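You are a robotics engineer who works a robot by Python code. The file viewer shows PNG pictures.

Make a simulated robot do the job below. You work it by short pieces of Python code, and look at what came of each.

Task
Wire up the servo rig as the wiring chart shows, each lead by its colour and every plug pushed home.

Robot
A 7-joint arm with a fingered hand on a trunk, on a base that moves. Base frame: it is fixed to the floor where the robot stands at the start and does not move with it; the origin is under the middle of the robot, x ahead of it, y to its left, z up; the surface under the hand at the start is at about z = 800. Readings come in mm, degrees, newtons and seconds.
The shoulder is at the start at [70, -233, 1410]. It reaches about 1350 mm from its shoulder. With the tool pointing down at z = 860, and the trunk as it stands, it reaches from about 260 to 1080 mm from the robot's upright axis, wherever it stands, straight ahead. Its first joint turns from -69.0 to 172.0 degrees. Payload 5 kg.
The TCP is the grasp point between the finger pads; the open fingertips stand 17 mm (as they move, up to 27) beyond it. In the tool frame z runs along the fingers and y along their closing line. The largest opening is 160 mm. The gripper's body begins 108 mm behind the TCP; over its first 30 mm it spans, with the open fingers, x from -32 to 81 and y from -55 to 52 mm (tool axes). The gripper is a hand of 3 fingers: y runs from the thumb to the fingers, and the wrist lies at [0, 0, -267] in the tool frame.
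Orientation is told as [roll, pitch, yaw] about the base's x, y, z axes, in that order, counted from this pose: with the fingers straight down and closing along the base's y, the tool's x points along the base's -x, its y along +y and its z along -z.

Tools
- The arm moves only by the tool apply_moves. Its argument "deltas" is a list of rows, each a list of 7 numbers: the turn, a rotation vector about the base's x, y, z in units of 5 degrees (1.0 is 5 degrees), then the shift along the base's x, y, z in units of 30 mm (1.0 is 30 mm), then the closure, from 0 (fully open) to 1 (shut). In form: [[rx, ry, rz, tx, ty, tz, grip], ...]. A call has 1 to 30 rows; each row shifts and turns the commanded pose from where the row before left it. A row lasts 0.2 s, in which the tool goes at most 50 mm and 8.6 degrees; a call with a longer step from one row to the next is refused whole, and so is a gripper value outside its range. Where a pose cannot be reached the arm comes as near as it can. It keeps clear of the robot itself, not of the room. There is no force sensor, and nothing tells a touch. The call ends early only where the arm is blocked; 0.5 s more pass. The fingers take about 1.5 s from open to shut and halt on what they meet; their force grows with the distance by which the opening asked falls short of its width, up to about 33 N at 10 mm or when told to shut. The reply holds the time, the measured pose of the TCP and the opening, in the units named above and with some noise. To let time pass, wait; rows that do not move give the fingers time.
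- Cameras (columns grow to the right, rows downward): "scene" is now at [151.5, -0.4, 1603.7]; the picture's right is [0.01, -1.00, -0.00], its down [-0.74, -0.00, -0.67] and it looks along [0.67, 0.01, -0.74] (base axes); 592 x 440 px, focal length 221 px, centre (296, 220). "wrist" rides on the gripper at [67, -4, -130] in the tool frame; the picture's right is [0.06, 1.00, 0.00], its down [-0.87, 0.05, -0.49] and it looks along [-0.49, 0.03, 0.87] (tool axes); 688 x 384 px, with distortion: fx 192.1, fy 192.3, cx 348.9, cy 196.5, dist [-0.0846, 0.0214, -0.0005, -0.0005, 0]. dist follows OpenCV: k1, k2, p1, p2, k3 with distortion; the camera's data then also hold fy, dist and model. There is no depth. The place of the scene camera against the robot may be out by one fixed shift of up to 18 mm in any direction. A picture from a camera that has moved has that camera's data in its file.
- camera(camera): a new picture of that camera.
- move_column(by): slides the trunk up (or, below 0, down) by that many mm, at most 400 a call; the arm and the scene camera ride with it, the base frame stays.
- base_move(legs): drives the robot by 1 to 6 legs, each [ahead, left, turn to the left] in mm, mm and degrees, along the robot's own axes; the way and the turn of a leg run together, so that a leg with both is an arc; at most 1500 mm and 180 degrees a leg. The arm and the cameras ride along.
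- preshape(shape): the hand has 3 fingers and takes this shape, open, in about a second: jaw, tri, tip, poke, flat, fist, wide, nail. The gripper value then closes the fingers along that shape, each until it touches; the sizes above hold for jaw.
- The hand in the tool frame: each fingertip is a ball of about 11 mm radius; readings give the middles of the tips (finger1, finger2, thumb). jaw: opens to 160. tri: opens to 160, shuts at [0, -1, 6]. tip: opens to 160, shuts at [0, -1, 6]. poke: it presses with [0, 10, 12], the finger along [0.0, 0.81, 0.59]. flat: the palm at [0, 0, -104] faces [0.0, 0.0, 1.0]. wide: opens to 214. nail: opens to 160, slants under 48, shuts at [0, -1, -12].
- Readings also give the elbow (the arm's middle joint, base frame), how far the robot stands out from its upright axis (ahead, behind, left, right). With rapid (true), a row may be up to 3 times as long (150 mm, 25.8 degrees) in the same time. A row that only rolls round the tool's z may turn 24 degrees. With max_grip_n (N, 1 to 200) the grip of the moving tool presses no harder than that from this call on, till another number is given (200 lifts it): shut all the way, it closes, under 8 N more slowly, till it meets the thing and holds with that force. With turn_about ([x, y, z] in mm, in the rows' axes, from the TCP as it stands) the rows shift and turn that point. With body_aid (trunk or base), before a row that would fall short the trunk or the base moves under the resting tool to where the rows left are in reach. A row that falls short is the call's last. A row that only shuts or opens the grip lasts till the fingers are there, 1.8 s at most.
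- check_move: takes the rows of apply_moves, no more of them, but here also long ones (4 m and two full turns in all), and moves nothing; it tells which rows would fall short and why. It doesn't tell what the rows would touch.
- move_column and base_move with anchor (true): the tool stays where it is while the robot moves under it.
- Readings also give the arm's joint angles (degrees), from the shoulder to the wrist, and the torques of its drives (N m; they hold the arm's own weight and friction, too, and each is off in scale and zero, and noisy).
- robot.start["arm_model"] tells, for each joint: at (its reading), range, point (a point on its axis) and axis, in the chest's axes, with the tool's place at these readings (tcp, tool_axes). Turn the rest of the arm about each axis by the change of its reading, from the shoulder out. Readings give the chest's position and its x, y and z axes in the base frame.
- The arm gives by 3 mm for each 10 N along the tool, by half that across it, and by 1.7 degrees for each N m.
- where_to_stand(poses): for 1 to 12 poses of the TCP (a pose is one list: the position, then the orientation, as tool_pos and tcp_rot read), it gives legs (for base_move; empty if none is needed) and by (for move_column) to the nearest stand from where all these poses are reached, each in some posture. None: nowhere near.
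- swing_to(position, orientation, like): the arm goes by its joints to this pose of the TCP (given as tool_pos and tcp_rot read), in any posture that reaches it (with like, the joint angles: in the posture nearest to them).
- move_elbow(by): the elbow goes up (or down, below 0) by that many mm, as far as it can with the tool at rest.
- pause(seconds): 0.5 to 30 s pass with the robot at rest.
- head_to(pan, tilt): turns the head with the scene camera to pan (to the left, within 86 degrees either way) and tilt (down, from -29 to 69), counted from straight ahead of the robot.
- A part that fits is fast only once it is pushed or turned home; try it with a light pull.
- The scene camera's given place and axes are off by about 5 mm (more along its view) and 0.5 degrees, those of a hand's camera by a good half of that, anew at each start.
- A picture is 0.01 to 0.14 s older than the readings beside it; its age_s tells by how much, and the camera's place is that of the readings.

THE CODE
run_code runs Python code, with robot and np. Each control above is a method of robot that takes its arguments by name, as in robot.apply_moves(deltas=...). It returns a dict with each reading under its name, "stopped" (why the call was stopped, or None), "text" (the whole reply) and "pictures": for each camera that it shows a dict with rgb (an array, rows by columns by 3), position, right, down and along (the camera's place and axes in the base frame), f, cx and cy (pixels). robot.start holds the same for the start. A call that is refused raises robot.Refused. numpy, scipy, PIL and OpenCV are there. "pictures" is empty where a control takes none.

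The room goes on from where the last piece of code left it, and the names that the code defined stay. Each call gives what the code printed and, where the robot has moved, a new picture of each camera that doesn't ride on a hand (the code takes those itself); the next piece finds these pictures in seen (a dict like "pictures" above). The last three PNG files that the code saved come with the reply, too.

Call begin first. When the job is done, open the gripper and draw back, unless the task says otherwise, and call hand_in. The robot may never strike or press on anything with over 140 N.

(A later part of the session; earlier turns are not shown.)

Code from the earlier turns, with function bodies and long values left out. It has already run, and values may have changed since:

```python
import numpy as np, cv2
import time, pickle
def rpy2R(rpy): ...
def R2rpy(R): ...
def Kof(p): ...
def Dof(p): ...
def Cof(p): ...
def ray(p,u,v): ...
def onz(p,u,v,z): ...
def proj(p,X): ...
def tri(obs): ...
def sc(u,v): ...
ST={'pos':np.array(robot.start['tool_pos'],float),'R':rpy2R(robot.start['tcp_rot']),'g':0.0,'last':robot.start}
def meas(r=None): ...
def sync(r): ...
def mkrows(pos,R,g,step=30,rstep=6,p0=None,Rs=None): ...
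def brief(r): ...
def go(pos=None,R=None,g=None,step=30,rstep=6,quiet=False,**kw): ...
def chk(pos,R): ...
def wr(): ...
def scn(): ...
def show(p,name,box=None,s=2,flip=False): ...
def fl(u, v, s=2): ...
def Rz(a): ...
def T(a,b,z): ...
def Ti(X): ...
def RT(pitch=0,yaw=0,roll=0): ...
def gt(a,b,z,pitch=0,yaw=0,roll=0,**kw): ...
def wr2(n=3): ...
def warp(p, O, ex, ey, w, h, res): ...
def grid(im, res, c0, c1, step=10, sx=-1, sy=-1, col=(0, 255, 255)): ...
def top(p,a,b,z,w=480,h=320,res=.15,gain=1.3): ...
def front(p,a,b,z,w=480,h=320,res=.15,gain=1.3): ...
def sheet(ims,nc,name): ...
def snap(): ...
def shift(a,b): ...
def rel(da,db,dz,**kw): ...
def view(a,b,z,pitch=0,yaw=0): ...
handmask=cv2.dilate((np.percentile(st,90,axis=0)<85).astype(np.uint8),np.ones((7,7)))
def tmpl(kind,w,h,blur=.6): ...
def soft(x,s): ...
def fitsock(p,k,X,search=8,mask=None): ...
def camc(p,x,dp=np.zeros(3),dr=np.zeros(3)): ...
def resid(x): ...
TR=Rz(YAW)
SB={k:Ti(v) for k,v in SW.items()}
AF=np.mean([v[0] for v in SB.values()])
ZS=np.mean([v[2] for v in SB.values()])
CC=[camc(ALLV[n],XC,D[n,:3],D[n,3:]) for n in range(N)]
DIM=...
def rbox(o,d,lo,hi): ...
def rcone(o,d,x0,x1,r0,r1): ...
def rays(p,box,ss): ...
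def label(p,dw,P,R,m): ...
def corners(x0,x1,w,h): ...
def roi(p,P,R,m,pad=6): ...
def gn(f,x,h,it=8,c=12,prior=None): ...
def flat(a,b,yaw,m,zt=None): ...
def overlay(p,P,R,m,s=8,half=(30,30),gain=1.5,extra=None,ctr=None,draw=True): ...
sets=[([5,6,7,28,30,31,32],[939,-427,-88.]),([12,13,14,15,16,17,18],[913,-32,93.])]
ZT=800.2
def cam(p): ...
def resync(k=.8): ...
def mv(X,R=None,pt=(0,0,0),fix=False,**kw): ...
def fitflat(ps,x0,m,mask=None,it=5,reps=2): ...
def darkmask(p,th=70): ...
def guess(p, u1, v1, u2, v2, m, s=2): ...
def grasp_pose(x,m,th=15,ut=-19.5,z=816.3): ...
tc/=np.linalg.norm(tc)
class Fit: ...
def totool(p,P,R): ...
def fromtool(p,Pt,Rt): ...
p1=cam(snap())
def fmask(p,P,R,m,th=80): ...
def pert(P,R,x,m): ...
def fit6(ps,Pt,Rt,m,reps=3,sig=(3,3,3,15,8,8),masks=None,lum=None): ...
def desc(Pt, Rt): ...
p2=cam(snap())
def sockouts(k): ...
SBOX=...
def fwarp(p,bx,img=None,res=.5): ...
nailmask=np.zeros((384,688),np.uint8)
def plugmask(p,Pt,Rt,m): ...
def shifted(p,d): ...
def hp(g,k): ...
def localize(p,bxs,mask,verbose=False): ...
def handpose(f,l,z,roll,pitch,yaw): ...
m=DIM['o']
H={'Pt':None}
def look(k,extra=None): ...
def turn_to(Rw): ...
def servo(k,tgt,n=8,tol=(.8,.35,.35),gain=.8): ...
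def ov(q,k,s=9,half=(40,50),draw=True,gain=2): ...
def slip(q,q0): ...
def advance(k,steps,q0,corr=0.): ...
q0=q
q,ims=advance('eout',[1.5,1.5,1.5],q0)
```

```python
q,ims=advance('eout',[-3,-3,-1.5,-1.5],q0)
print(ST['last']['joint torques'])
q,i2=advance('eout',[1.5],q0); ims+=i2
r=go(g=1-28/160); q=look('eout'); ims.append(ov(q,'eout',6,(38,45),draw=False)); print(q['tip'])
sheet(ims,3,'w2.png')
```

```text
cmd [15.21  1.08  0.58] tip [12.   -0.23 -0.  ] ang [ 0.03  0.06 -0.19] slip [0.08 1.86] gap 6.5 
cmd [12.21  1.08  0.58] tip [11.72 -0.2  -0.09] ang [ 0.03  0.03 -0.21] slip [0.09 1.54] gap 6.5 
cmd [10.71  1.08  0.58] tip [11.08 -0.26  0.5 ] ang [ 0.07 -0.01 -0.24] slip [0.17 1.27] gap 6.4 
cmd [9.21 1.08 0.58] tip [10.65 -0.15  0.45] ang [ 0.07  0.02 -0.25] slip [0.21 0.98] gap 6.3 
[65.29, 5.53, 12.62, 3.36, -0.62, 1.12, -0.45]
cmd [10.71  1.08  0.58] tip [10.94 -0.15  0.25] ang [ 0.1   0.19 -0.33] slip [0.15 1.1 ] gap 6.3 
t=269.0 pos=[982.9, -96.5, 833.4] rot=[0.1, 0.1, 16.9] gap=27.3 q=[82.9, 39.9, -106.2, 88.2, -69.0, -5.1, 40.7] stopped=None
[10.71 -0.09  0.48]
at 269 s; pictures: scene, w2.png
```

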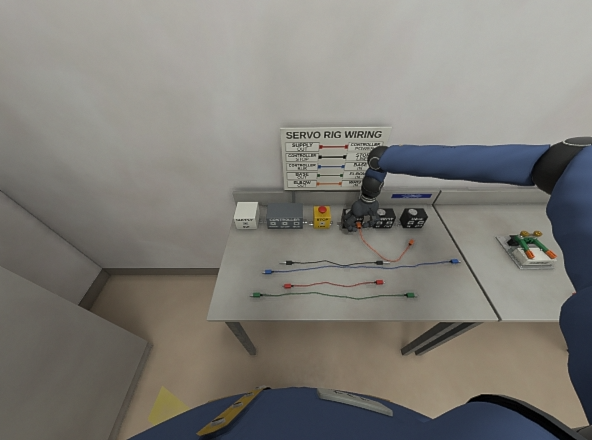

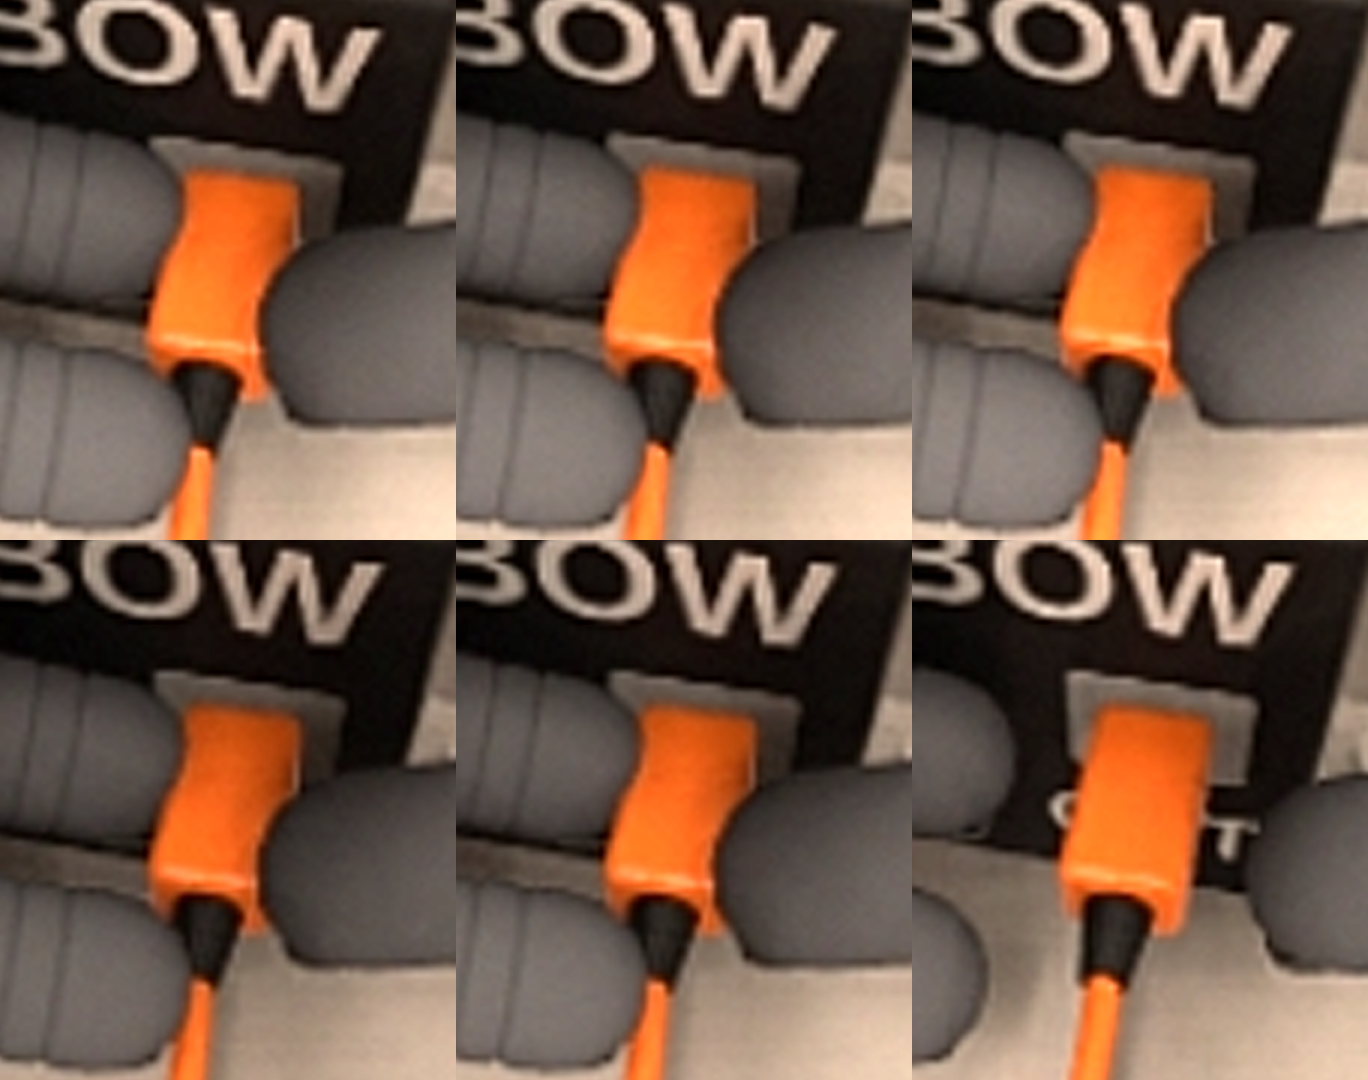

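```python
rel(-4,0,6,quiet=True,step=4); rel(-6,0,70,quiet=True,step=15)
mv([1035,-253,912],RT(0,0))
p=cam(snap()); show(p,'w.png',flip=True)
def seated(k,m,d=0): return T(*(SB[k]+[d,0,0])),TR
def topcheck(p,k): 
    im=top(p,AF-15,SB[k][1],ZS+4,420,420,.14,1.8); j=int(round(210-15/.14)); im[j,::6]=(0,255,0); return im
sheet([topcheck(p,'eout'),overlay(p,*seated('eout',m),m,7,(30,30),2,sockouts('eout'))],2,'w2.png')
```

```text
pt [1034.88 -254.55  912.1 ] rot [ 0.2   0.2  -0.06] gap 27.0 q [89.2, 35.1, -108.0, 78.3, -71.7, 3.0, 44.1]
at 272 s; pictures: scene, w.png, w2.png
```

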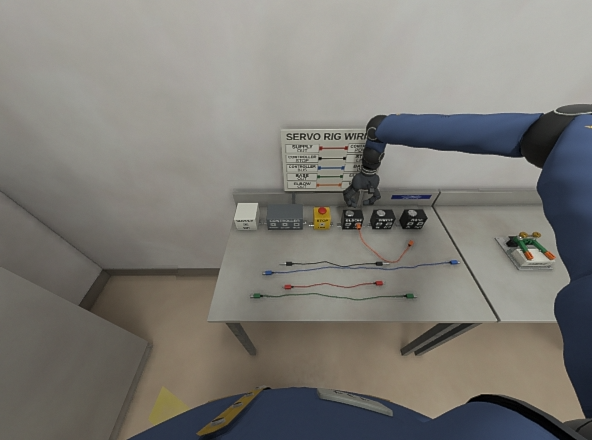

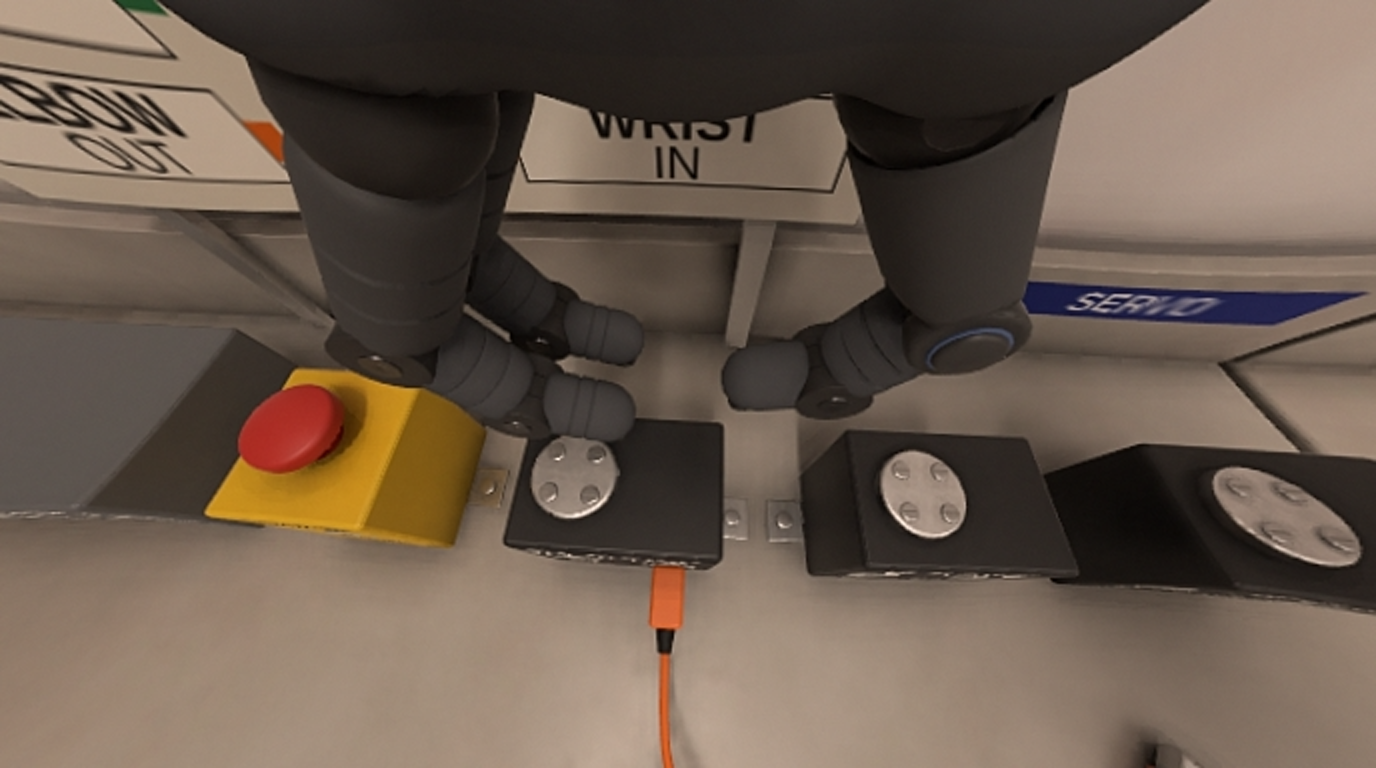

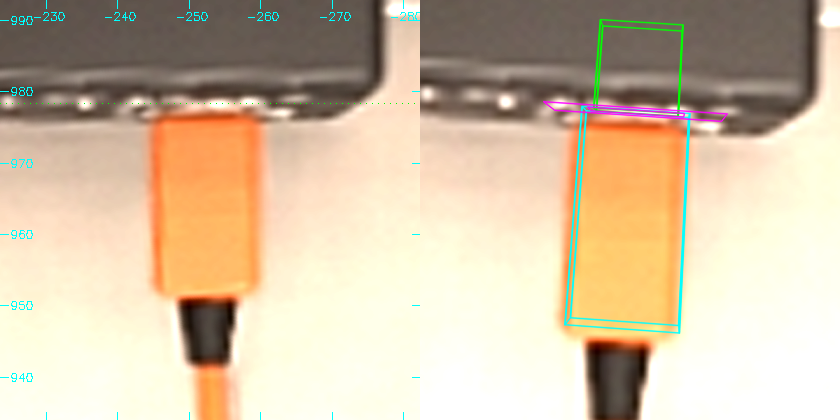

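```python
def sat(p): 
    hsv=cv2.cvtColor(p['rgb'],cv2.COLOR_RGB2HSV); return cv2.dilate(((hsv[...,1]>150)&(hsv[...,2]>70)).astype(np.uint8),np.ones((5,5)))
def depth(k,m,move=True,ks=None):
    if move: mv([975,SB[k][1]-3,905],RT(0,0))
    p=cam(snap()); mk=nailmask.copy()
    for kk in (ks or [k]): mk|=plugmask(p,*totool(p,*seated(kk,m)),m)
    q=localize(p,SBOX[k],mk)
    def pose(x): return T(*(SB[k]+[x[0],x[1],0])),TR@Rz(x[2])
    x=np.array([-1.,0,0])
    mm=dict(m,Ln=.01)
    for rep in range(2):
        F=Fit(q,*pose(x),mm); x,e=gn(lambda x:F.res(*pose(x),mm),x,[.25,.25,.8],it=5)
    print(k,'shoulder',x,e); return q,overlay(q,*pose(x),mm,10,(24,30),2,sockouts(k)),overlay(q,*pose(x),mm,10,(24,30),2,draw=False)
q,i1,i2=depth('eout',m); ims=[i2]
pt=H['Pt']+H['Rt']@[m['Ln'],0,0]; Rw=TR@H['Rt'].T
mv(SB['eout']+[6,0,40],Rw,pt,fix=True); mv(SB['eout']+[6,0,8],Rw,pt,step=8)
q=servo('eout',[6.5,-.5,.3])
r=go(g=1,max_grip_n=10); r=robot.pause(seconds=1); ST['last']=r; print(r['fingertips'])
q0=look('eout'); q,i3=advance('eout',[3,3,2,-5,-2.5],q0)
r=go(g=1-28/160); rel(-4,0,6,quiet=True,step=4); rel(-6,0,70,quiet=True,step=15)
q,i1,i2=depth('eout',m); ims+=[i2,i1]
sheet(ims,3,'w2.png'); sheet(i3,3,'w3.png')
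```

```text
pt [ 975.07 -257.36  903.8 ] rot [ 0.1  -0.2  -0.06] gap 27.0 q [88.3, 40.1, -107.0, 88.7, -71.6, -1.3, 49.1] 
eout shoulder [-1.25  0.19  0.35] 6.107640534527619
pt [ 983.46 -253.38  880.45] rot [-0.1   0.1   7.84] gap 27.0 q [86.5, 40.6, -108.3, 91.1, -69.6, -3.4, 42.7] 
pt [ 983.75 -254.77  848.33] rot [0.1  0.1  7.84] gap 27.0 q [84.2, 40.0, -108.5, 89.2, -67.8, -4.4, 41.7] 
servo 1 tip [ 6.81 -0.38  0.3 ] ang [-0.14  0.18 -0.16] gap 27.0
t=277.9 pos=[978.3, -97.8, 834.2] rot=[0.0, 0.1, 17.0] gap=7.9 q=[83.7, 39.7, -108.6, 88.6, -67.4, -4.7, 41.4] stopped=None
[[14.6, 9.4, -11.3], [-14.3, 14.1, -11.7], [-0.2, -18.8, -12.4]]
cmd [9.83 0.85 0.39] tip [ 7.21 -0.93  0.43] ang [-0.13  0.19 -0.14] slip [-0.38  0.5 ] gap 5.5 
cmd [12.83  0.85  0.39] tip [ 7.78 -0.84 -0.17] ang [-0.03  0.11 -0.09] slip [-0.83  0.86] gap 4.5 
cmd [14.83  0.85  0.39] tip [ 8.45 -0.46 -0.52] ang [-0.12  0.13 -0.13] slip [-0.97  1.59] gap 4.5 
cmd [9.83 0.85 0.39] tip [ 7.79 -0.35 -0.29] ang [-0.06  0.05 -0.16] slip [-0.81  1.08] gap 4.5 
cmd [7.33 0.85 0.39] tip [ 7.42 -0.33  0.08] ang [-0.05  0.08 -0.19] slip [-0.7   0.74] gap 4.3 
t=283.3 pos=[979.2, -97.9, 833.0] rot=[-0.1, 0.1, 17.0] gap=27.8 q=[83.5, 39.6, -108.3, 88.4, -67.5, -4.7, 41.2] stopped=None
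pt [ 975.03 -256.95  903.4 ] rot [ 0.2   0.   -0.26] gap 27.7 q [86.7, 40.3, -104.4, 88.2, -73.2, -2.2, 48.6] 
eout shoulder [-1.3   0.34  0.77] 6.38897499462849
at 286 s; pictures: scene, w2.png, w3.png
```

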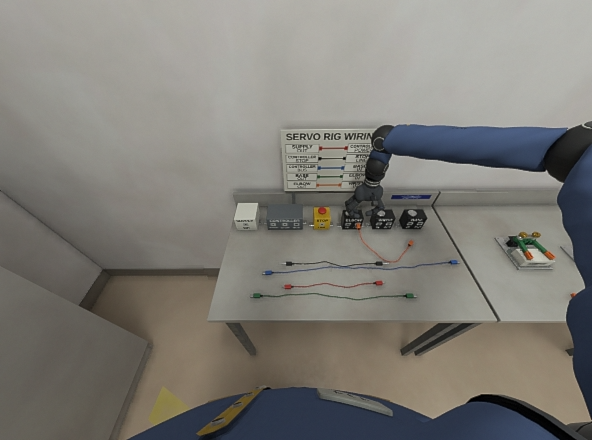

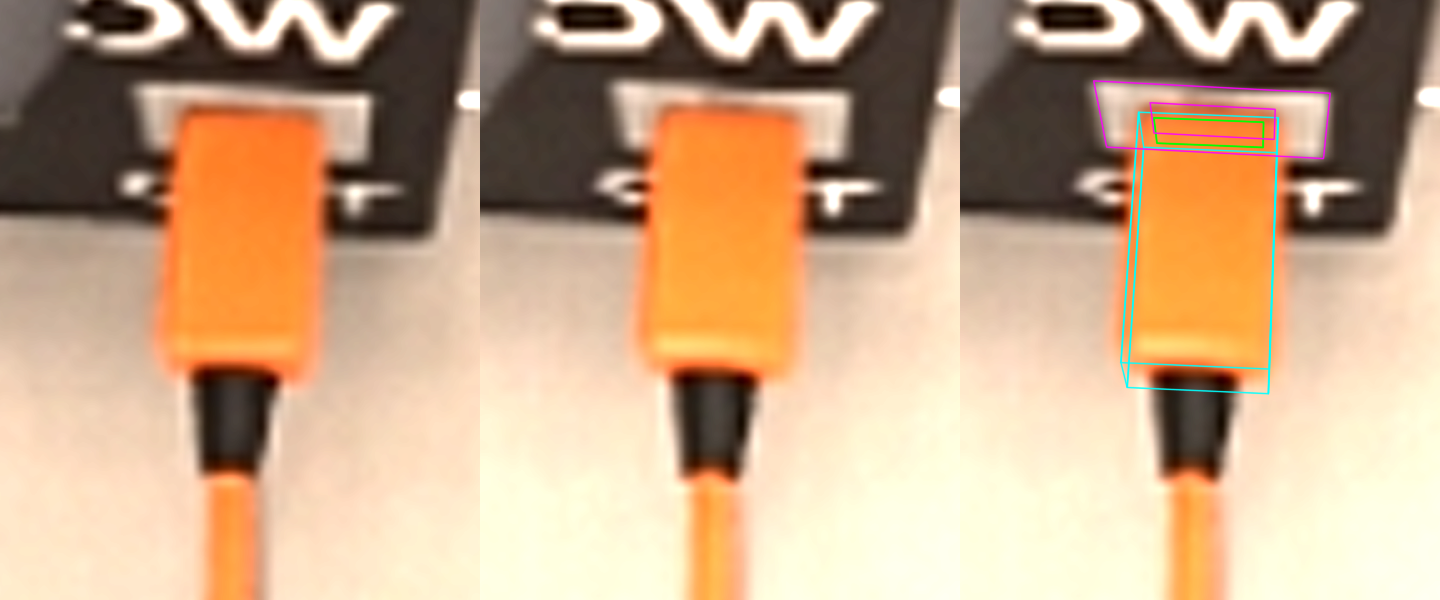

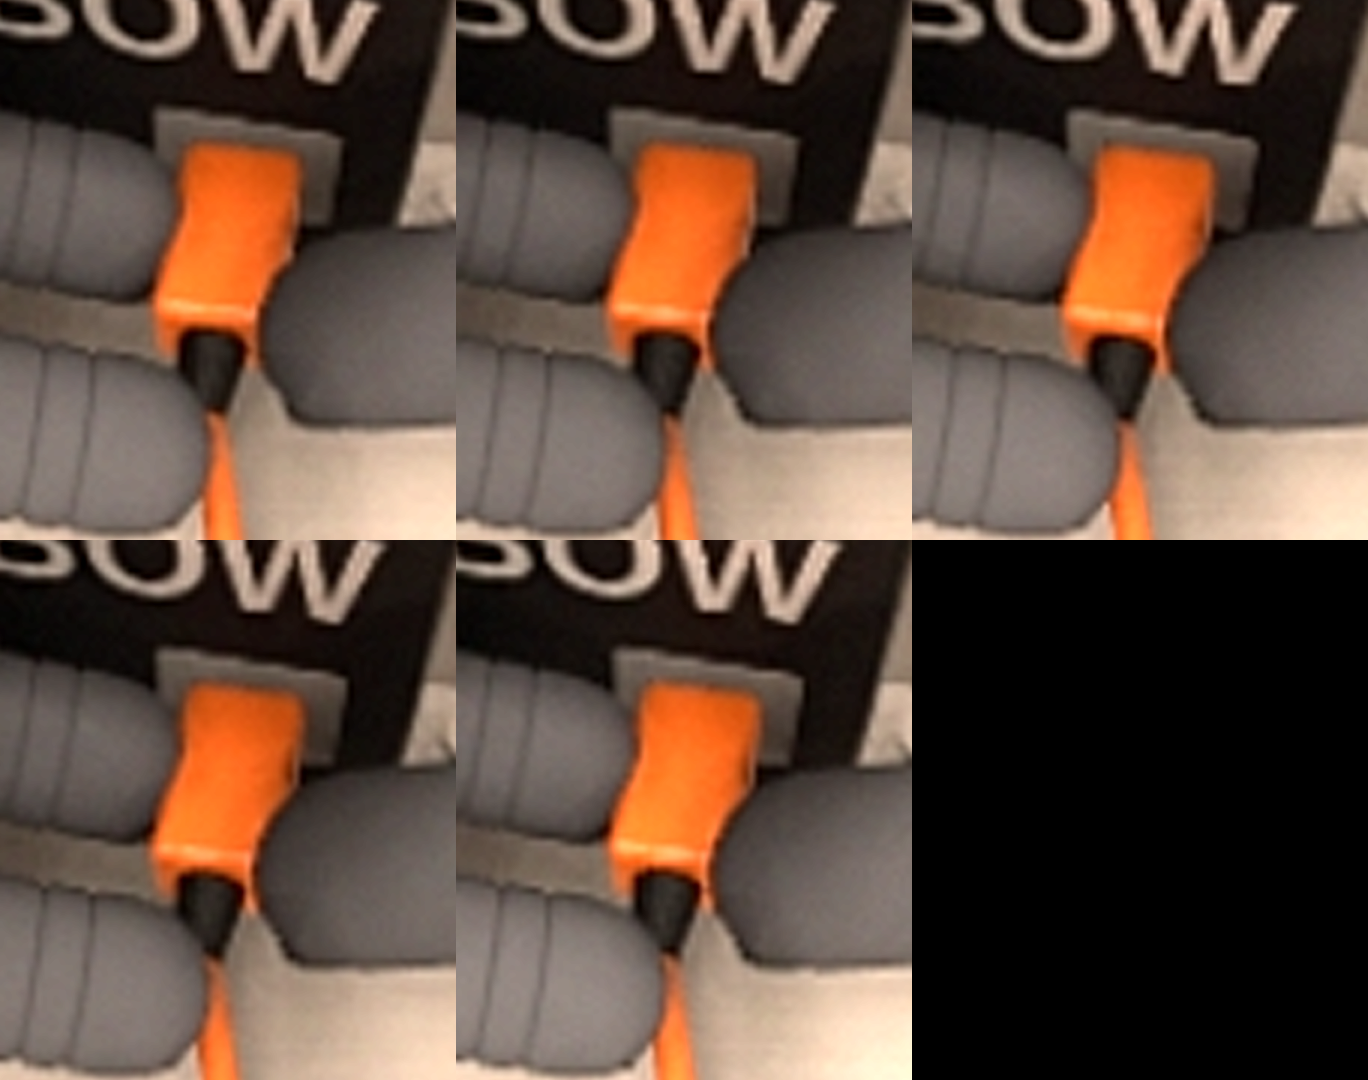

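```python
mv([900,-400,915],RT(0,-10)); mv([880,-450,870],RT(0,-25),fix=True)
p=cam(snap()); show(p,'w.png',flip=True)
```

```text
pt [ 901.53 -399.37  914.7 ] rot [  0.4   -0.1  -10.26] gap 27.7 q [86.2, 55.8, -102.6, 96.6, -74.4, -4.2, 51.2] 
pt [ 880.3  -450.64  869.2 ] rot [ -0.    -0.3  -24.86] gap 27.7 q [83.0, 59.6, -102.6, 95.7, -71.7, -5.9, 60.9]
at 290 s; pictures: scene, w.png
```

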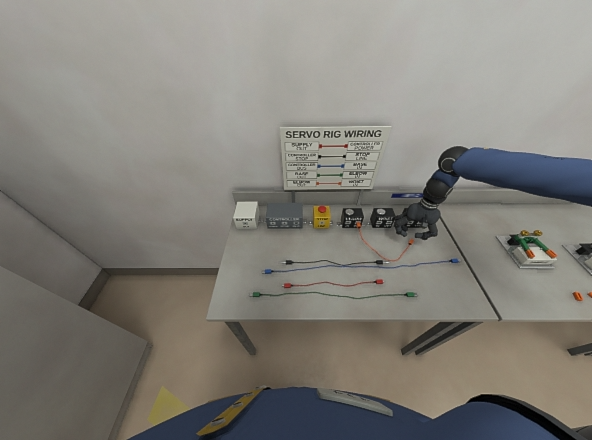

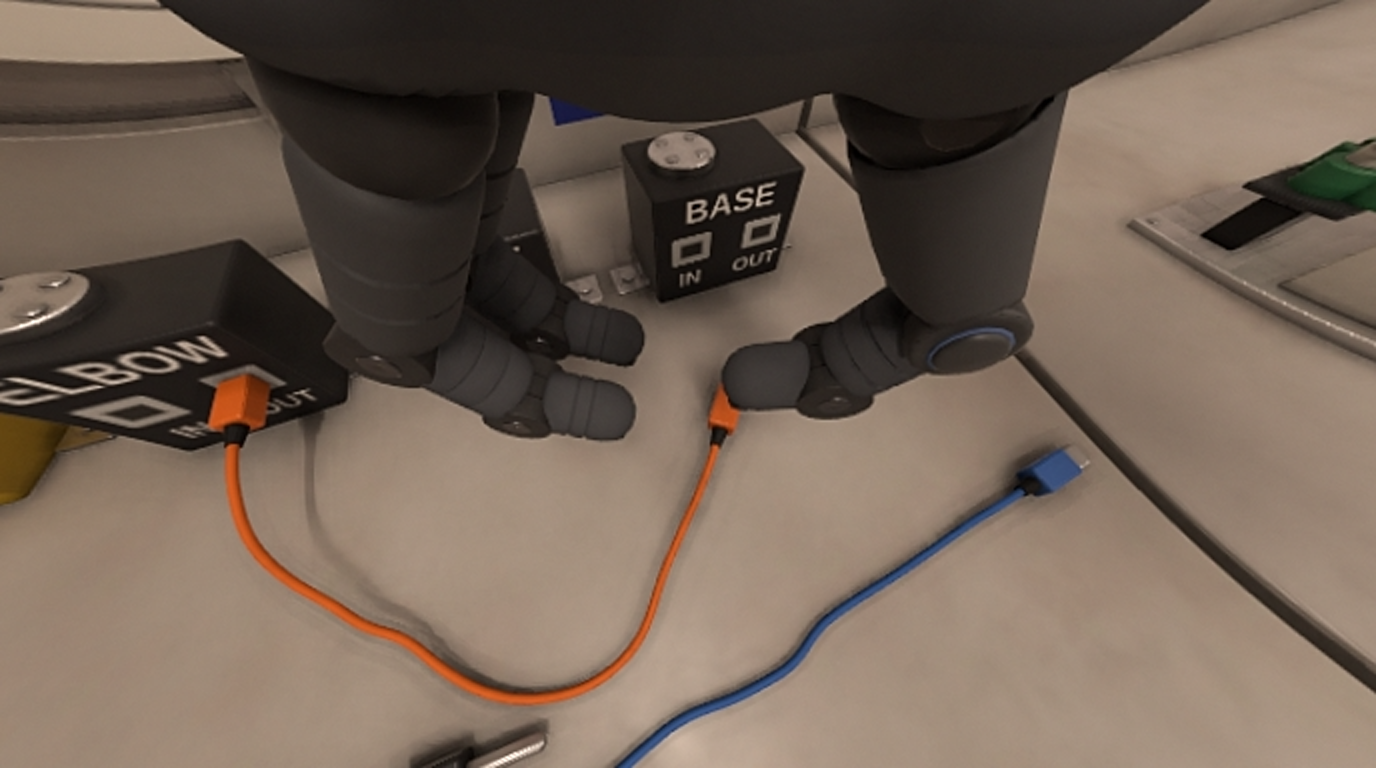

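```python
def gpose(x,sh=(23.3,-3.6),th=7.5):
    y=x[2]+th; return x[:2]-Rz(y)[:2,:2]@np.array(sh),y
def hover(x,m,sh=(23.3,-3.6),th=7.5,zs=(850,822)):
    ims=[]
    for z in zs:
        G,y=gpose(x,sh,th); mv([G[0],G[1],z],RT(0,y),fix=True,step=20)
        p=cam(snap()); x,e=fitflat([p],x,m,nailopen,reps=3); print(x,e); ims.append(overlay(p,*flat(*x,m),m,8,(44,44)))
    sheet(ims,2,'w2.png'); return x
_g=cv2.cvtColor(p['rgb'],cv2.COLOR_RGB2GRAY)
nailopen=np.zeros((384,688),np.uint8)
for poly in [[(240,0),(1150,0),(1075,90),(830,100),(690,130),(540,100),(240,60)],[(240,40),(540,90),(510,240),(570,285),(630,305),(648,335),(640,365),(640,420),(615,443),(520,443),(325,370),(275,160)],[(828,90),(1070,90),(1036,340),(850,423),(735,413),(718,380),(735,345),(810,322),(880,288)]]:
    cv2.fillPoly(nailopen,[np.array([fl(u,v) for u,v in poly]).round().astype(np.int32)],1)
x=guess(p,727,408,712,455,m); print(x)
x=hover(x,m)
```

```text
[ 899.22 -491.45  -40.84]
pt [ 882.75 -475.65  849.9 ] rot [  0.1   -0.1  -33.16] gap 27.7 q [81.8, 60.6, -102.0, 93.3, -71.0, -5.5, 65.9] 
[ 900.85 -491.68  -39.87] 4.345361615968686
pt [ 884.27 -476.3   820.2 ] rot [  0.1    0.1  -32.36] gap 27.7 q [79.6, 59.6, -102.2, 91.3, -68.9, -5.9, 64.0] 
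[ 901.09 -491.14  -39.77] 4.5663670722728416
at 292 s; pictures: scene, w2.png
```

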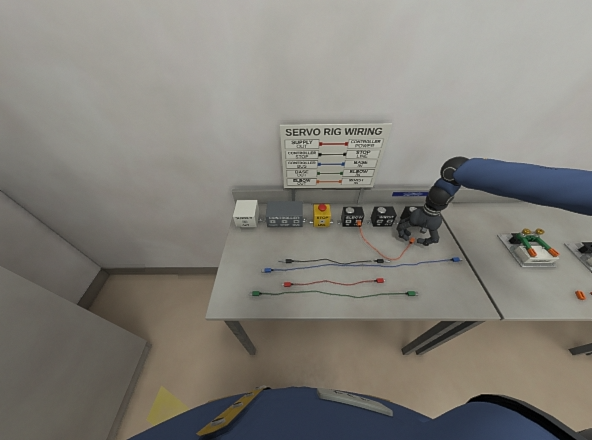

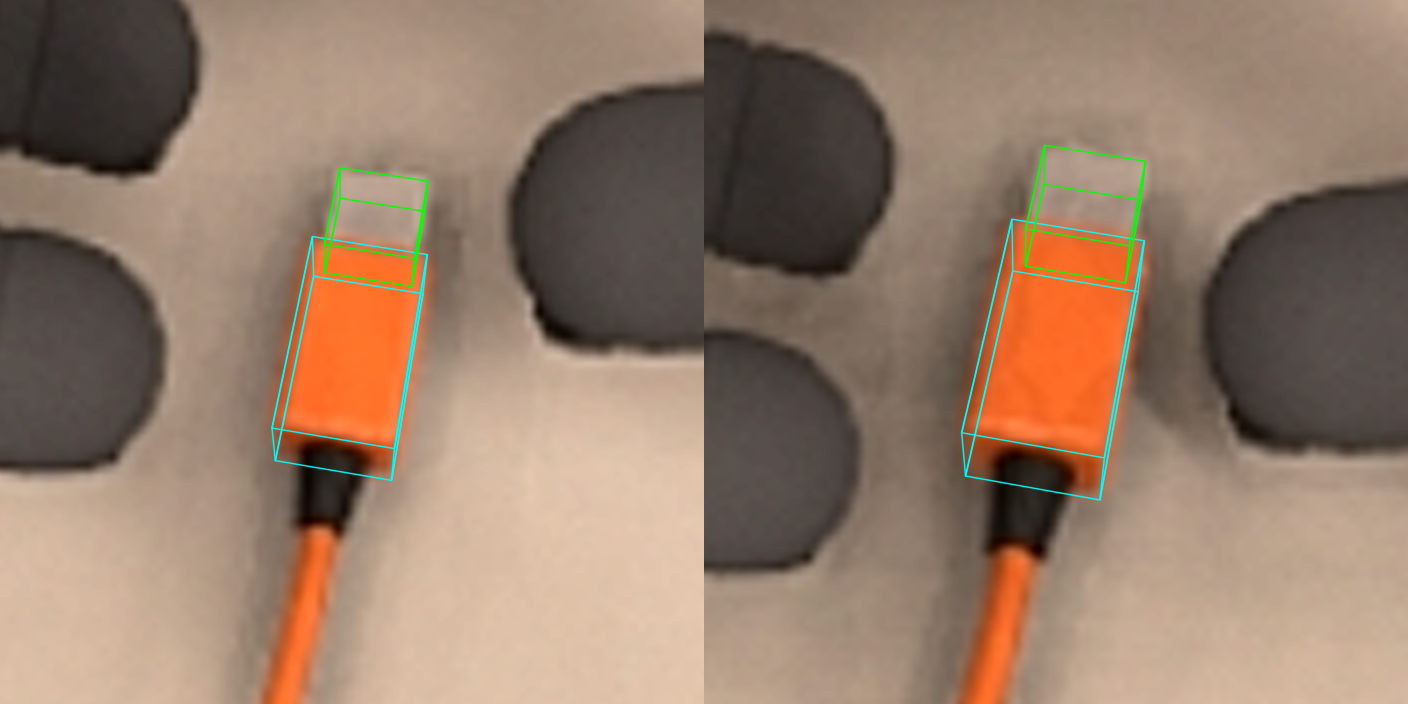

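```python
def zmeas(p): return (p['tp'][2]+meas()[0][2])/2
def land(x,m,sh=(23.3,-3.6),th=7.5):
    G,y=gpose(x,sh,th); mv([G[0],G[1],805],RT(0,y),step=6)
    for i in range(4):
        p=cam(snap()); x,e=fitflat([p],x,m,nailopen,reps=1); G,y=gpose(x,sh,th)
        d=G-Ti(p['tp'])[:2]; print(' err',d,zmeas(p),desc(*totool(p,*flat(*x,m))))
        if np.abs(d).max()<.7 or i==3: break
        rel(d[0]*.8,d[1]*.8,0,quiet=True)
    rel(0,0,796.8-zmeas(p),quiet=True,step=3)
    p=cam(snap()); x,e=fitflat([p],x,m,nailopen,reps=1); print(' down',zmeas(p),desc(*totool(p,*flat(*x,m))),ST['last']['fingertips'])
    return x,p
def grip(x,m,p,lift=17):
    Pt,Rt=totool(p,*flat(*x,m))
    go(g=1,max_grip_n=6,quiet=True); r=robot.pause(seconds=1.5); ST['last']=r
    pa=cam(snap()); za=zmeas(pa); print(' shut',za,r['finger_gap'],r['fingertips'])
    rel(0,0,lift,quiet=True,step=4); go(g=1,max_grip_n=14,quiet=True); r=robot.pause(seconds=1); ST['last']=r; print(' lifted',r['finger_gap'],r['fingertips'])
    pb=cam(snap()); d=desc(Pt,Rt); d[2]=7.4+(m['H']-10.8)/2; d[3:5]=0
    H['m']=m; H['Pt'],H['Rt']=handpose(*d)
    refit(pb)
    sheet([overlay(pp,*fromtool(pp,H['Pt'],H['Rt']),m,8,(30,45),2,draw=dd) for pp,dd in((pa,0),(pb,0),(pb,1))],3,'w2.png')
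    return pa,pb
def refit(p,lum=.6):
    m=H['m']
    H['Pt'],H['Rt'],e=fit6([p],H['Pt'],H['Rt'],m,sig=(5,5,.01,.01,.01,8),lum=lum); print(' in hand',desc(H['Pt'],H['Rt']),e)
x,p=land(x,m)
pa,pb=grip(x,m,p)
```

```text
pt [ 883.45 -475.06  803.5 ] rot [  0.     0.1  -32.36] gap 27.7 q [78.9, 58.8, -103.5, 90.3, -67.0, -6.0, 63.7] 
 err [-1.12 -0.73] 804.0052201631785 [22.76 -4.73  1.09  0.07 -0.01 -7.28]
 err [-0.28 -0.87] 804.4356168809263 [23.52 -4.52  0.9  -0.09 -0.16 -7.6 ]
 err [-1.01  0.67] 803.6109492265748 [22.1  -3.43  3.25  0.01 -0.19 -7.15]
 err [ 1.04 -0.75] 804.2916417642564 [24.59 -3.59  1.18 -0.02 -0.14 -7.29]
 down 798.0746914902059 [24.89 -4.84  7.24 -0.16 -0.2  -7.36] [[15.4, 24.2, -11.6], [-14.9, 24.4, -11.5], [0.3, -26.0, -14.6]]
 shut 797.8381241318496 7.4 [[15.6, 9.4, -12.5], [-15.0, 15.2, -12.8], [0.0, -17.6, -14.1]]
 lifted 5.2 [[14.8, 8.8, -10.8], [-15.3, 13.5, -11.2], [0.0, -17.2, -12.8]]
 in hand [24.63 -2.93  7.4  -0.   -0.   -2.31] 8.115994725119537
at 302 s; pictures: scene, w2.png
```

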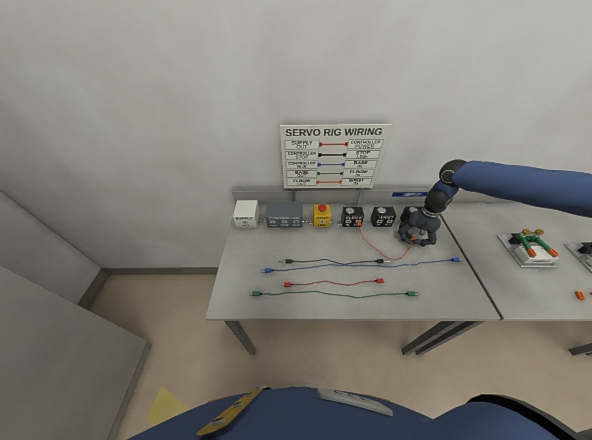

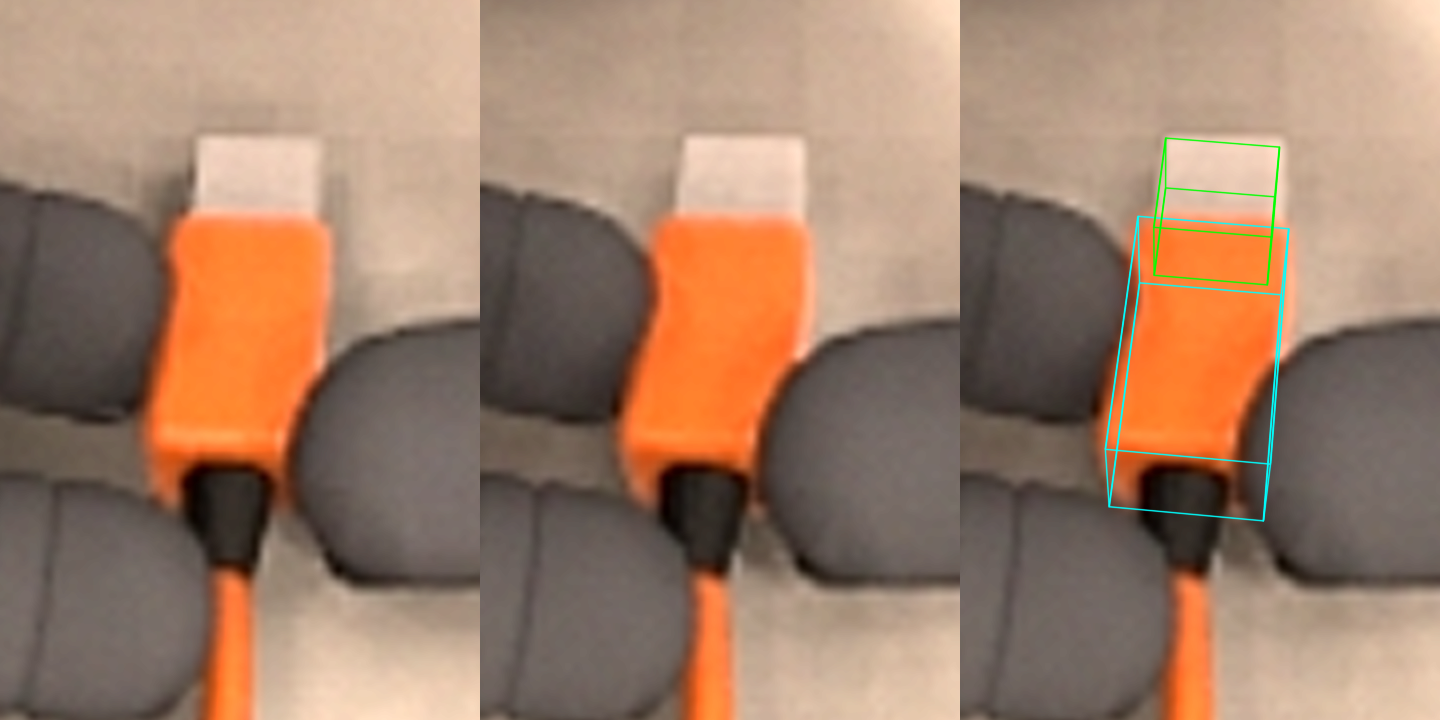

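```python
pfirst=p2
def tippt(): return H['Pt']+H['Rt']@[H['m']['Ln'],0,0]
mv([880,-440,840],RT(0,-20),step=12,rstep=4)
mv(SB['win']+[-40,-10,0],TR@H['Rt'].T,tippt(),step=12,rstep=4)
mv(SB['win']+[-17,0,0],TR@H['Rt'].T,tippt(),step=8,rstep=4,fix=True)
q=look('win'); print(q['tip']); show(q,'w.png',flip=True)
for pp,ini in ((pfirst,(22.6,-4,7.4,0,0,-8)),(q,desc(H['Pt'],H['Rt'])),(pb,desc(H['Pt'],H['Rt'])),(p1,(22.6,-4,7.4,0,0,-8))):
    for lum in (.25,.6):
        A,B,e=fit6([pp],*handpose(*ini),m,sig=(5,5,3,15,8,8),lum=lum); print(desc(A,B),e)
sheet([overlay(pfirst,*fromtool(pfirst,*handpose(22.6,-4,7.4,0,0,-8)),m,12,(20,36),2,draw=False)]+[overlay(q,*fromtool(q,H['Pt'],H['Rt']),m,12,(20,36),2,draw=d) for d in(0,1)],3,'w2.png')
```

```text
pt [ 879.74 -438.4   838.1 ] rot [ -0.2   -0.2  -20.16] gap 5.2 q [81.1, 58.4, -102.7, 95.1, -70.1, -7.0, 56.6] 
pt [ 937.61 -361.23  838.65] rot [ 0.3  -0.1   2.64] gap 5.2 q [82.4, 51.6, -104.8, 95.0, -69.4, -6.8, 40.5] 
pt [ 961.45 -350.97  840.47] rot [-0.1  -0.1   2.44] gap 5.2 q [82.4, 49.0, -104.8, 91.5, -69.7, -6.1, 40.0] 
[-17.2    0.62   0.28]
[24.82 -4.34  5.09 -5.98 -6.52 -9.14] 5.48897873138845
[26.   -4.11  3.55 -4.28 -6.43 -8.62] 8.623452832372708
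[27.36 -3.45  5.03 -8.18 -5.84 -3.71] 4.885620192967863
[ 29.14  -3.67   3.03 -10.57  -7.4   -4.49] 7.716816566106713
[25.5  -3.37  7.1  -8.66 -4.46 -3.29] 4.5451845547941865
[24.47 -3.35  8.16 -6.86 -1.59 -2.99] 7.9639772682728625
[23.52 -4.1   6.28 -2.82 -2.72 -8.35] 3.5989567744254405
[24.31 -4.01  5.24 -3.44 -2.99 -8.13] 6.18392258121939
at 307 s; pictures: scene, w.png, w2.png
```

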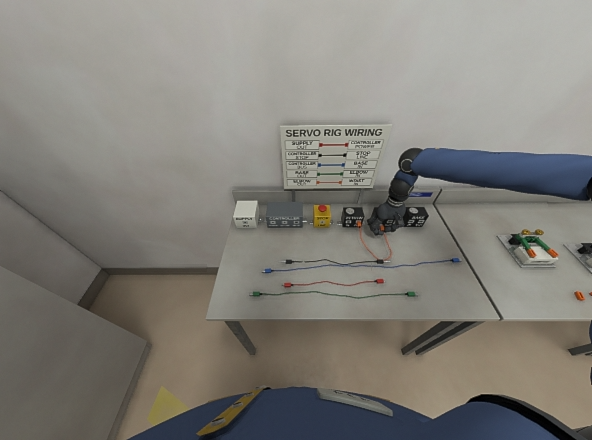

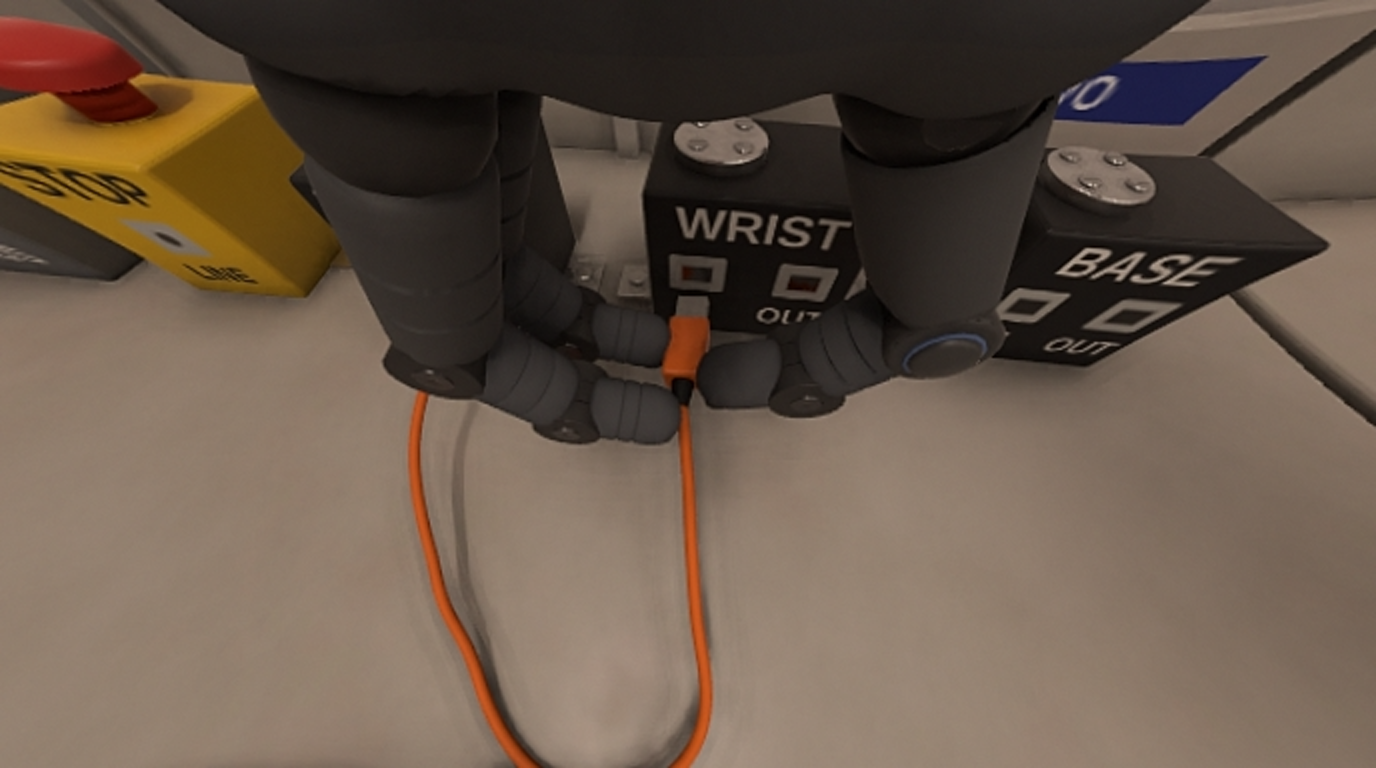

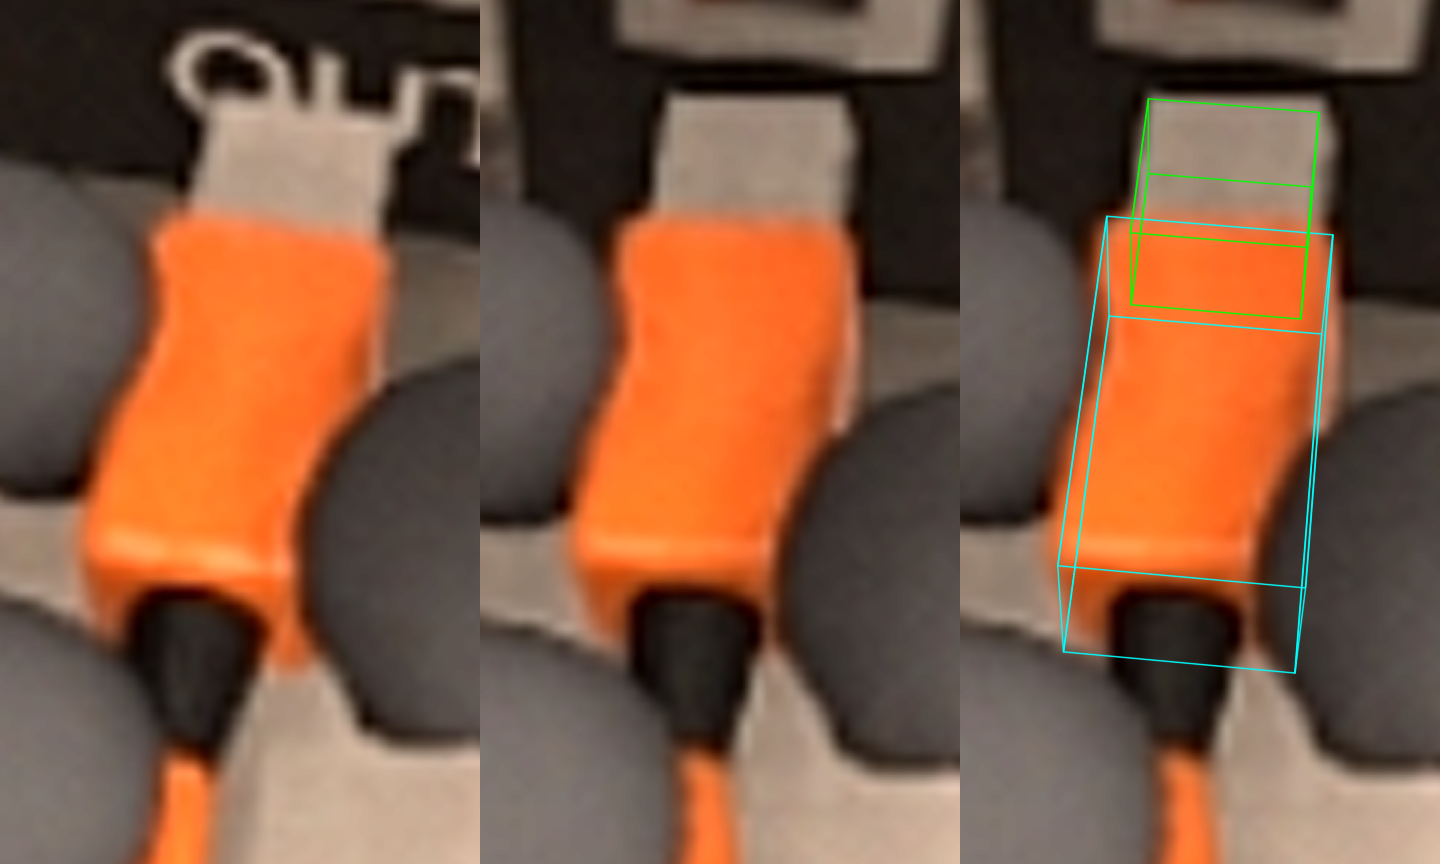

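```python
import itertools
_N=np.array([v for v in itertools.product((-1,0,1),repeat=3) if any(v)],float); _Nu=_N/np.linalg.norm(_N,axis=1)[:,None]
def _lab(v):
    x,y,z=v
    if (x,y,z)==(0,0,1): return 3
    if y==0 and z==0: return 1
    if x==0 and z<=0: return 2 if y>0 else 9
    if x==0 and z>0: return 10 if y>0 else 11
    if z>0: return 12 if x<0 else 3
    return 1
_L=np.array([_lab(v) for v in _N.astype(int)])
def rpoly(o,d,c,h,r):
    off=_Nu@c+np.abs(_Nu)@(h-r)+r*.97
    den=d@_Nu.T.astype(np.float32); t=((off-_Nu@o).astype(np.float32))/np.where(den==0,1e-9,den)
    tn=np.where(den<0,t,-np.inf); i=tn.argmax(-1); tn=tn.max(-1); tf=np.where(den>0,t,np.inf).min(-1)
    return np.where(tn<tf,tn,np.inf),i
def label(p,dw,P,R,m):
    o=R.T@(p['position']-P); d=dw@R
    t,ax=rbox(o,d,np.array([-m['L'],-m['W']/2,-m['H']/2]),np.array([0,m['W']/2,m['H']/2])); hit=np.isfinite(t)
    lab=np.zeros(t.shape,int)
    tt,i=rpoly(o,d[hit].astype(np.float32),np.array([-m['L']/2,0,0]),np.array([m['L'],m['W'],m['H']])/2,m.get('r',1.5))
    t[hit]=tt; lab[hit]=np.where(np.isfinite(tt),_L[i],0)
    if m['rn']: t2=rcone(o,d,0,m['Ln'],m['rn'],m['rn']); ax=2
    else: t2,ax=rbox(o,d,np.array([0,-m['wn']/2,-m['hn']/2]),np.array([m['Ln'],m['wn']/2,m['hn']/2]))
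    lab=np.where(t2<t,4+ax,lab); t=np.minimum(t,t2)
    t2=rcone(o,d,-m['L']-m.get('Lr',10),-m['L'],m.get('r0',3.1),m.get('r1',4.5)); lab=np.where(t2<t,7,lab); t=np.minimum(t,t2)
    t2=rcone(o,d,-m['L']-25,-m['L']-m.get('Lr',10),2,2); lab=np.where(t2<t,8,lab)
    return lab
class Fit:
    def __init__(s,p,P,R,m,mask=None,ss=4,blur=.65,band=2,lum=None):
        s.p=p;s.box=b=roi(p,P,R,m);s.ss=ss;s.dw=rays(p,b,ss);s.blur=blur
        im=p['rgb'][b[1]:b[3],b[0]:b[2]].astype(float)
        lum=m.get('lum',.3) if lum is None else lum
        Y=im@tc; ch=(im-Y[...,None]*tc)
        s.im=np.dstack([ch*m.get('cw',1.),lum*Y])
        l=label(p,s.dw,P,R,m)[ss//2::ss,ss//2::ss]
        s.m=cv2.dilate(((l>0)&(l!=8)).astype(np.uint8),np.ones((2*band+1,)*2))>0
        if mask is not None: s.m&=mask[b[1]:b[3],b[0]:b[2]]==0
        j,i=np.nonzero(s.m); s.i=(i-i.mean())/20; s.j=(j-j.mean())/20
    def res(s,P,R,m):
        l=label(s.p,s.dw,P,R,m);h,w=s.m.shape
        A=np.stack([cv2.GaussianBlur(cv2.resize((l==k).astype(np.float32),(w,h),interpolation=cv2.INTER_AREA),(5,5),s.blur)[s.m] for k in range(13)],1).astype(float)
        body=A[:,[1,2,3,9,10,11,12]].sum(1); nose=A[:,4:7].sum(1)
        B=np.c_[A[:,0],body,nose,A[:,7],A[:,8],A[:,[1,2,9,10,11,12,4,5]],np.c_[A[:,0],body]*s.i[:,None],np.c_[A[:,0],body]*s.j[:,None],np.c_[A[:,0],body]*s.j[:,None]**2]
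        reg=np.r_[[.01]*5,[.6]*8,[.05]*6]
        y=s.im[s.m]; y=y-y.mean(0); c=np.linalg.solve(B.T@B+np.diag(reg),B.T@y); return (y-B@c).ravel()
m=dict(DIM['o'],r=1.5,Lr=10,r0=3.1,r1=4.5); keys=['L','W','H','Ln','wn','hn','Lr','r0','r1']
x=np.r_[939.86,-427.2,-86.2,913.8,-31.2,93.8,[m[k] for k in keys],ZT]
t0=time.time()
for rep in range(2):
    m.update(zip(keys,x[6:15]))
    F=[(j,Fit(CC[i],*flat(*x[3*j:3*j+3],m,x[15]),m,handmask,lum=.5)) for j in(0,1) for i in sets[j][0]]
    def f(x):
        m.update(zip(keys,x[6:15])); return np.concatenate([ff.res(*flat(*x[3*j:3*j+3],m,x[15]),m) for j,ff in F])
    x,e=gn(f,x,[.2,.2,.7]*2+[.3]*9+[.2],it=4); print(x,e,time.time()-t0)
```

```text
[ 939.68 -427.27  -86.38  913.78  -31.     93.77   25.58   14.57   12.31   11.75   12.41    6.16    9.89    2.9     4.41  799.39] 3.5773302314352096 18.66543459892273
[ 939.69 -427.27  -86.45  913.82  -31.02   93.73   25.58   14.47   12.58   11.75   12.34    6.09    9.83    2.98    4.38  799.12] 3.55902088834917 37.9155797958374
at 307 s; pictures: none, as the robot has not moved
```

```python
m=DIM['o']=dict(L=25.6,W=14.7,H=11.4,Ln=11.4,wn=12.0,hn=7.6,rn=0,r=1.5,Lr=9.9,r0=3,r1=4.4); H['m']=m
def fmask(p,P,R,m,th=80):
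    im=cv2.GaussianBlur(p['rgb'].astype(float),(3,3),.5); Y=im@tc; ch=np.linalg.norm(im-Y[...,None]*tc,axis=-1)
    # fingertips as generous capsules, kept only where the picture is dark and grey
    k=np.zeros((384,688),np.uint8)
    for t in p['tips']:
        for s in np.linspace(0,25,6):
            X=p['tp']+p['tR']@(t+[0,np.sign(t[1])*s,-.2*s]); c=proj(p,X)[0]; r=13.5*p['f']/((X-p['position'])@p['along'])
            cv2.circle(k,(int(round(c[0])),int(round(c[1]))),int(round(r)),1,-1)
    k=k&(ch<m.get('ch',25)).astype(np.uint8)
    b=roi(p,P,R,m); l=label(p,rays(p,b,1),P,R,m)
    keep=np.zeros_like(k); keep[b[1]:b[3],b[0]:b[2]]=(l==7)
    return cv2.dilate(k&(1-keep),np.ones((3,3)))&(1-keep)
ims=[]
for pp,ini in ((pfirst,(22.6,-4,7.4,0,0,-8)),(p1,(22.6,-4,7.4,0,0,-8)),(q,desc(H['Pt'],H['Rt'])),(pb,desc(H['Pt'],H['Rt']))):
    for sig in ((5,5,3,15,8,8),(5,5,.01,15,.01,8)):
        A,B,e=fit6([pp],*handpose(*ini),m,sig=sig,lum=.6,reps=2); print(desc(A,B),e)
    ims.append(overlay(pp,*fromtool(pp,A,B),m,10,(18,36),2))
sheet(ims,4,'w2.png')
```

```text
[23.09 -4.22  7.42 -2.41 -2.32 -8.1 ] 5.777462504910659
[22.7  -4.05  7.4  -0.78  0.   -7.69] 5.59802137063159
[22.68 -3.93  7.92 -2.24 -1.64 -7.45] 2.756544191073105
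[22.75 -3.98  7.4  -2.29  0.01 -7.41] 2.9102765206613888
[25.32 -3.38  7.54 -5.68 -2.18 -3.09] 4.023571849099591
[25.26 -3.4   7.41 -5.75 -0.04 -3.14] 4.100961129761828
[25.79 -3.34  7.31 -6.59 -3.59 -2.78] 3.829636105944236
[25.09 -3.31  7.4  -4.16 -0.02 -2.72] 4.142774248607367
at 307 s; pictures: w2.png
```

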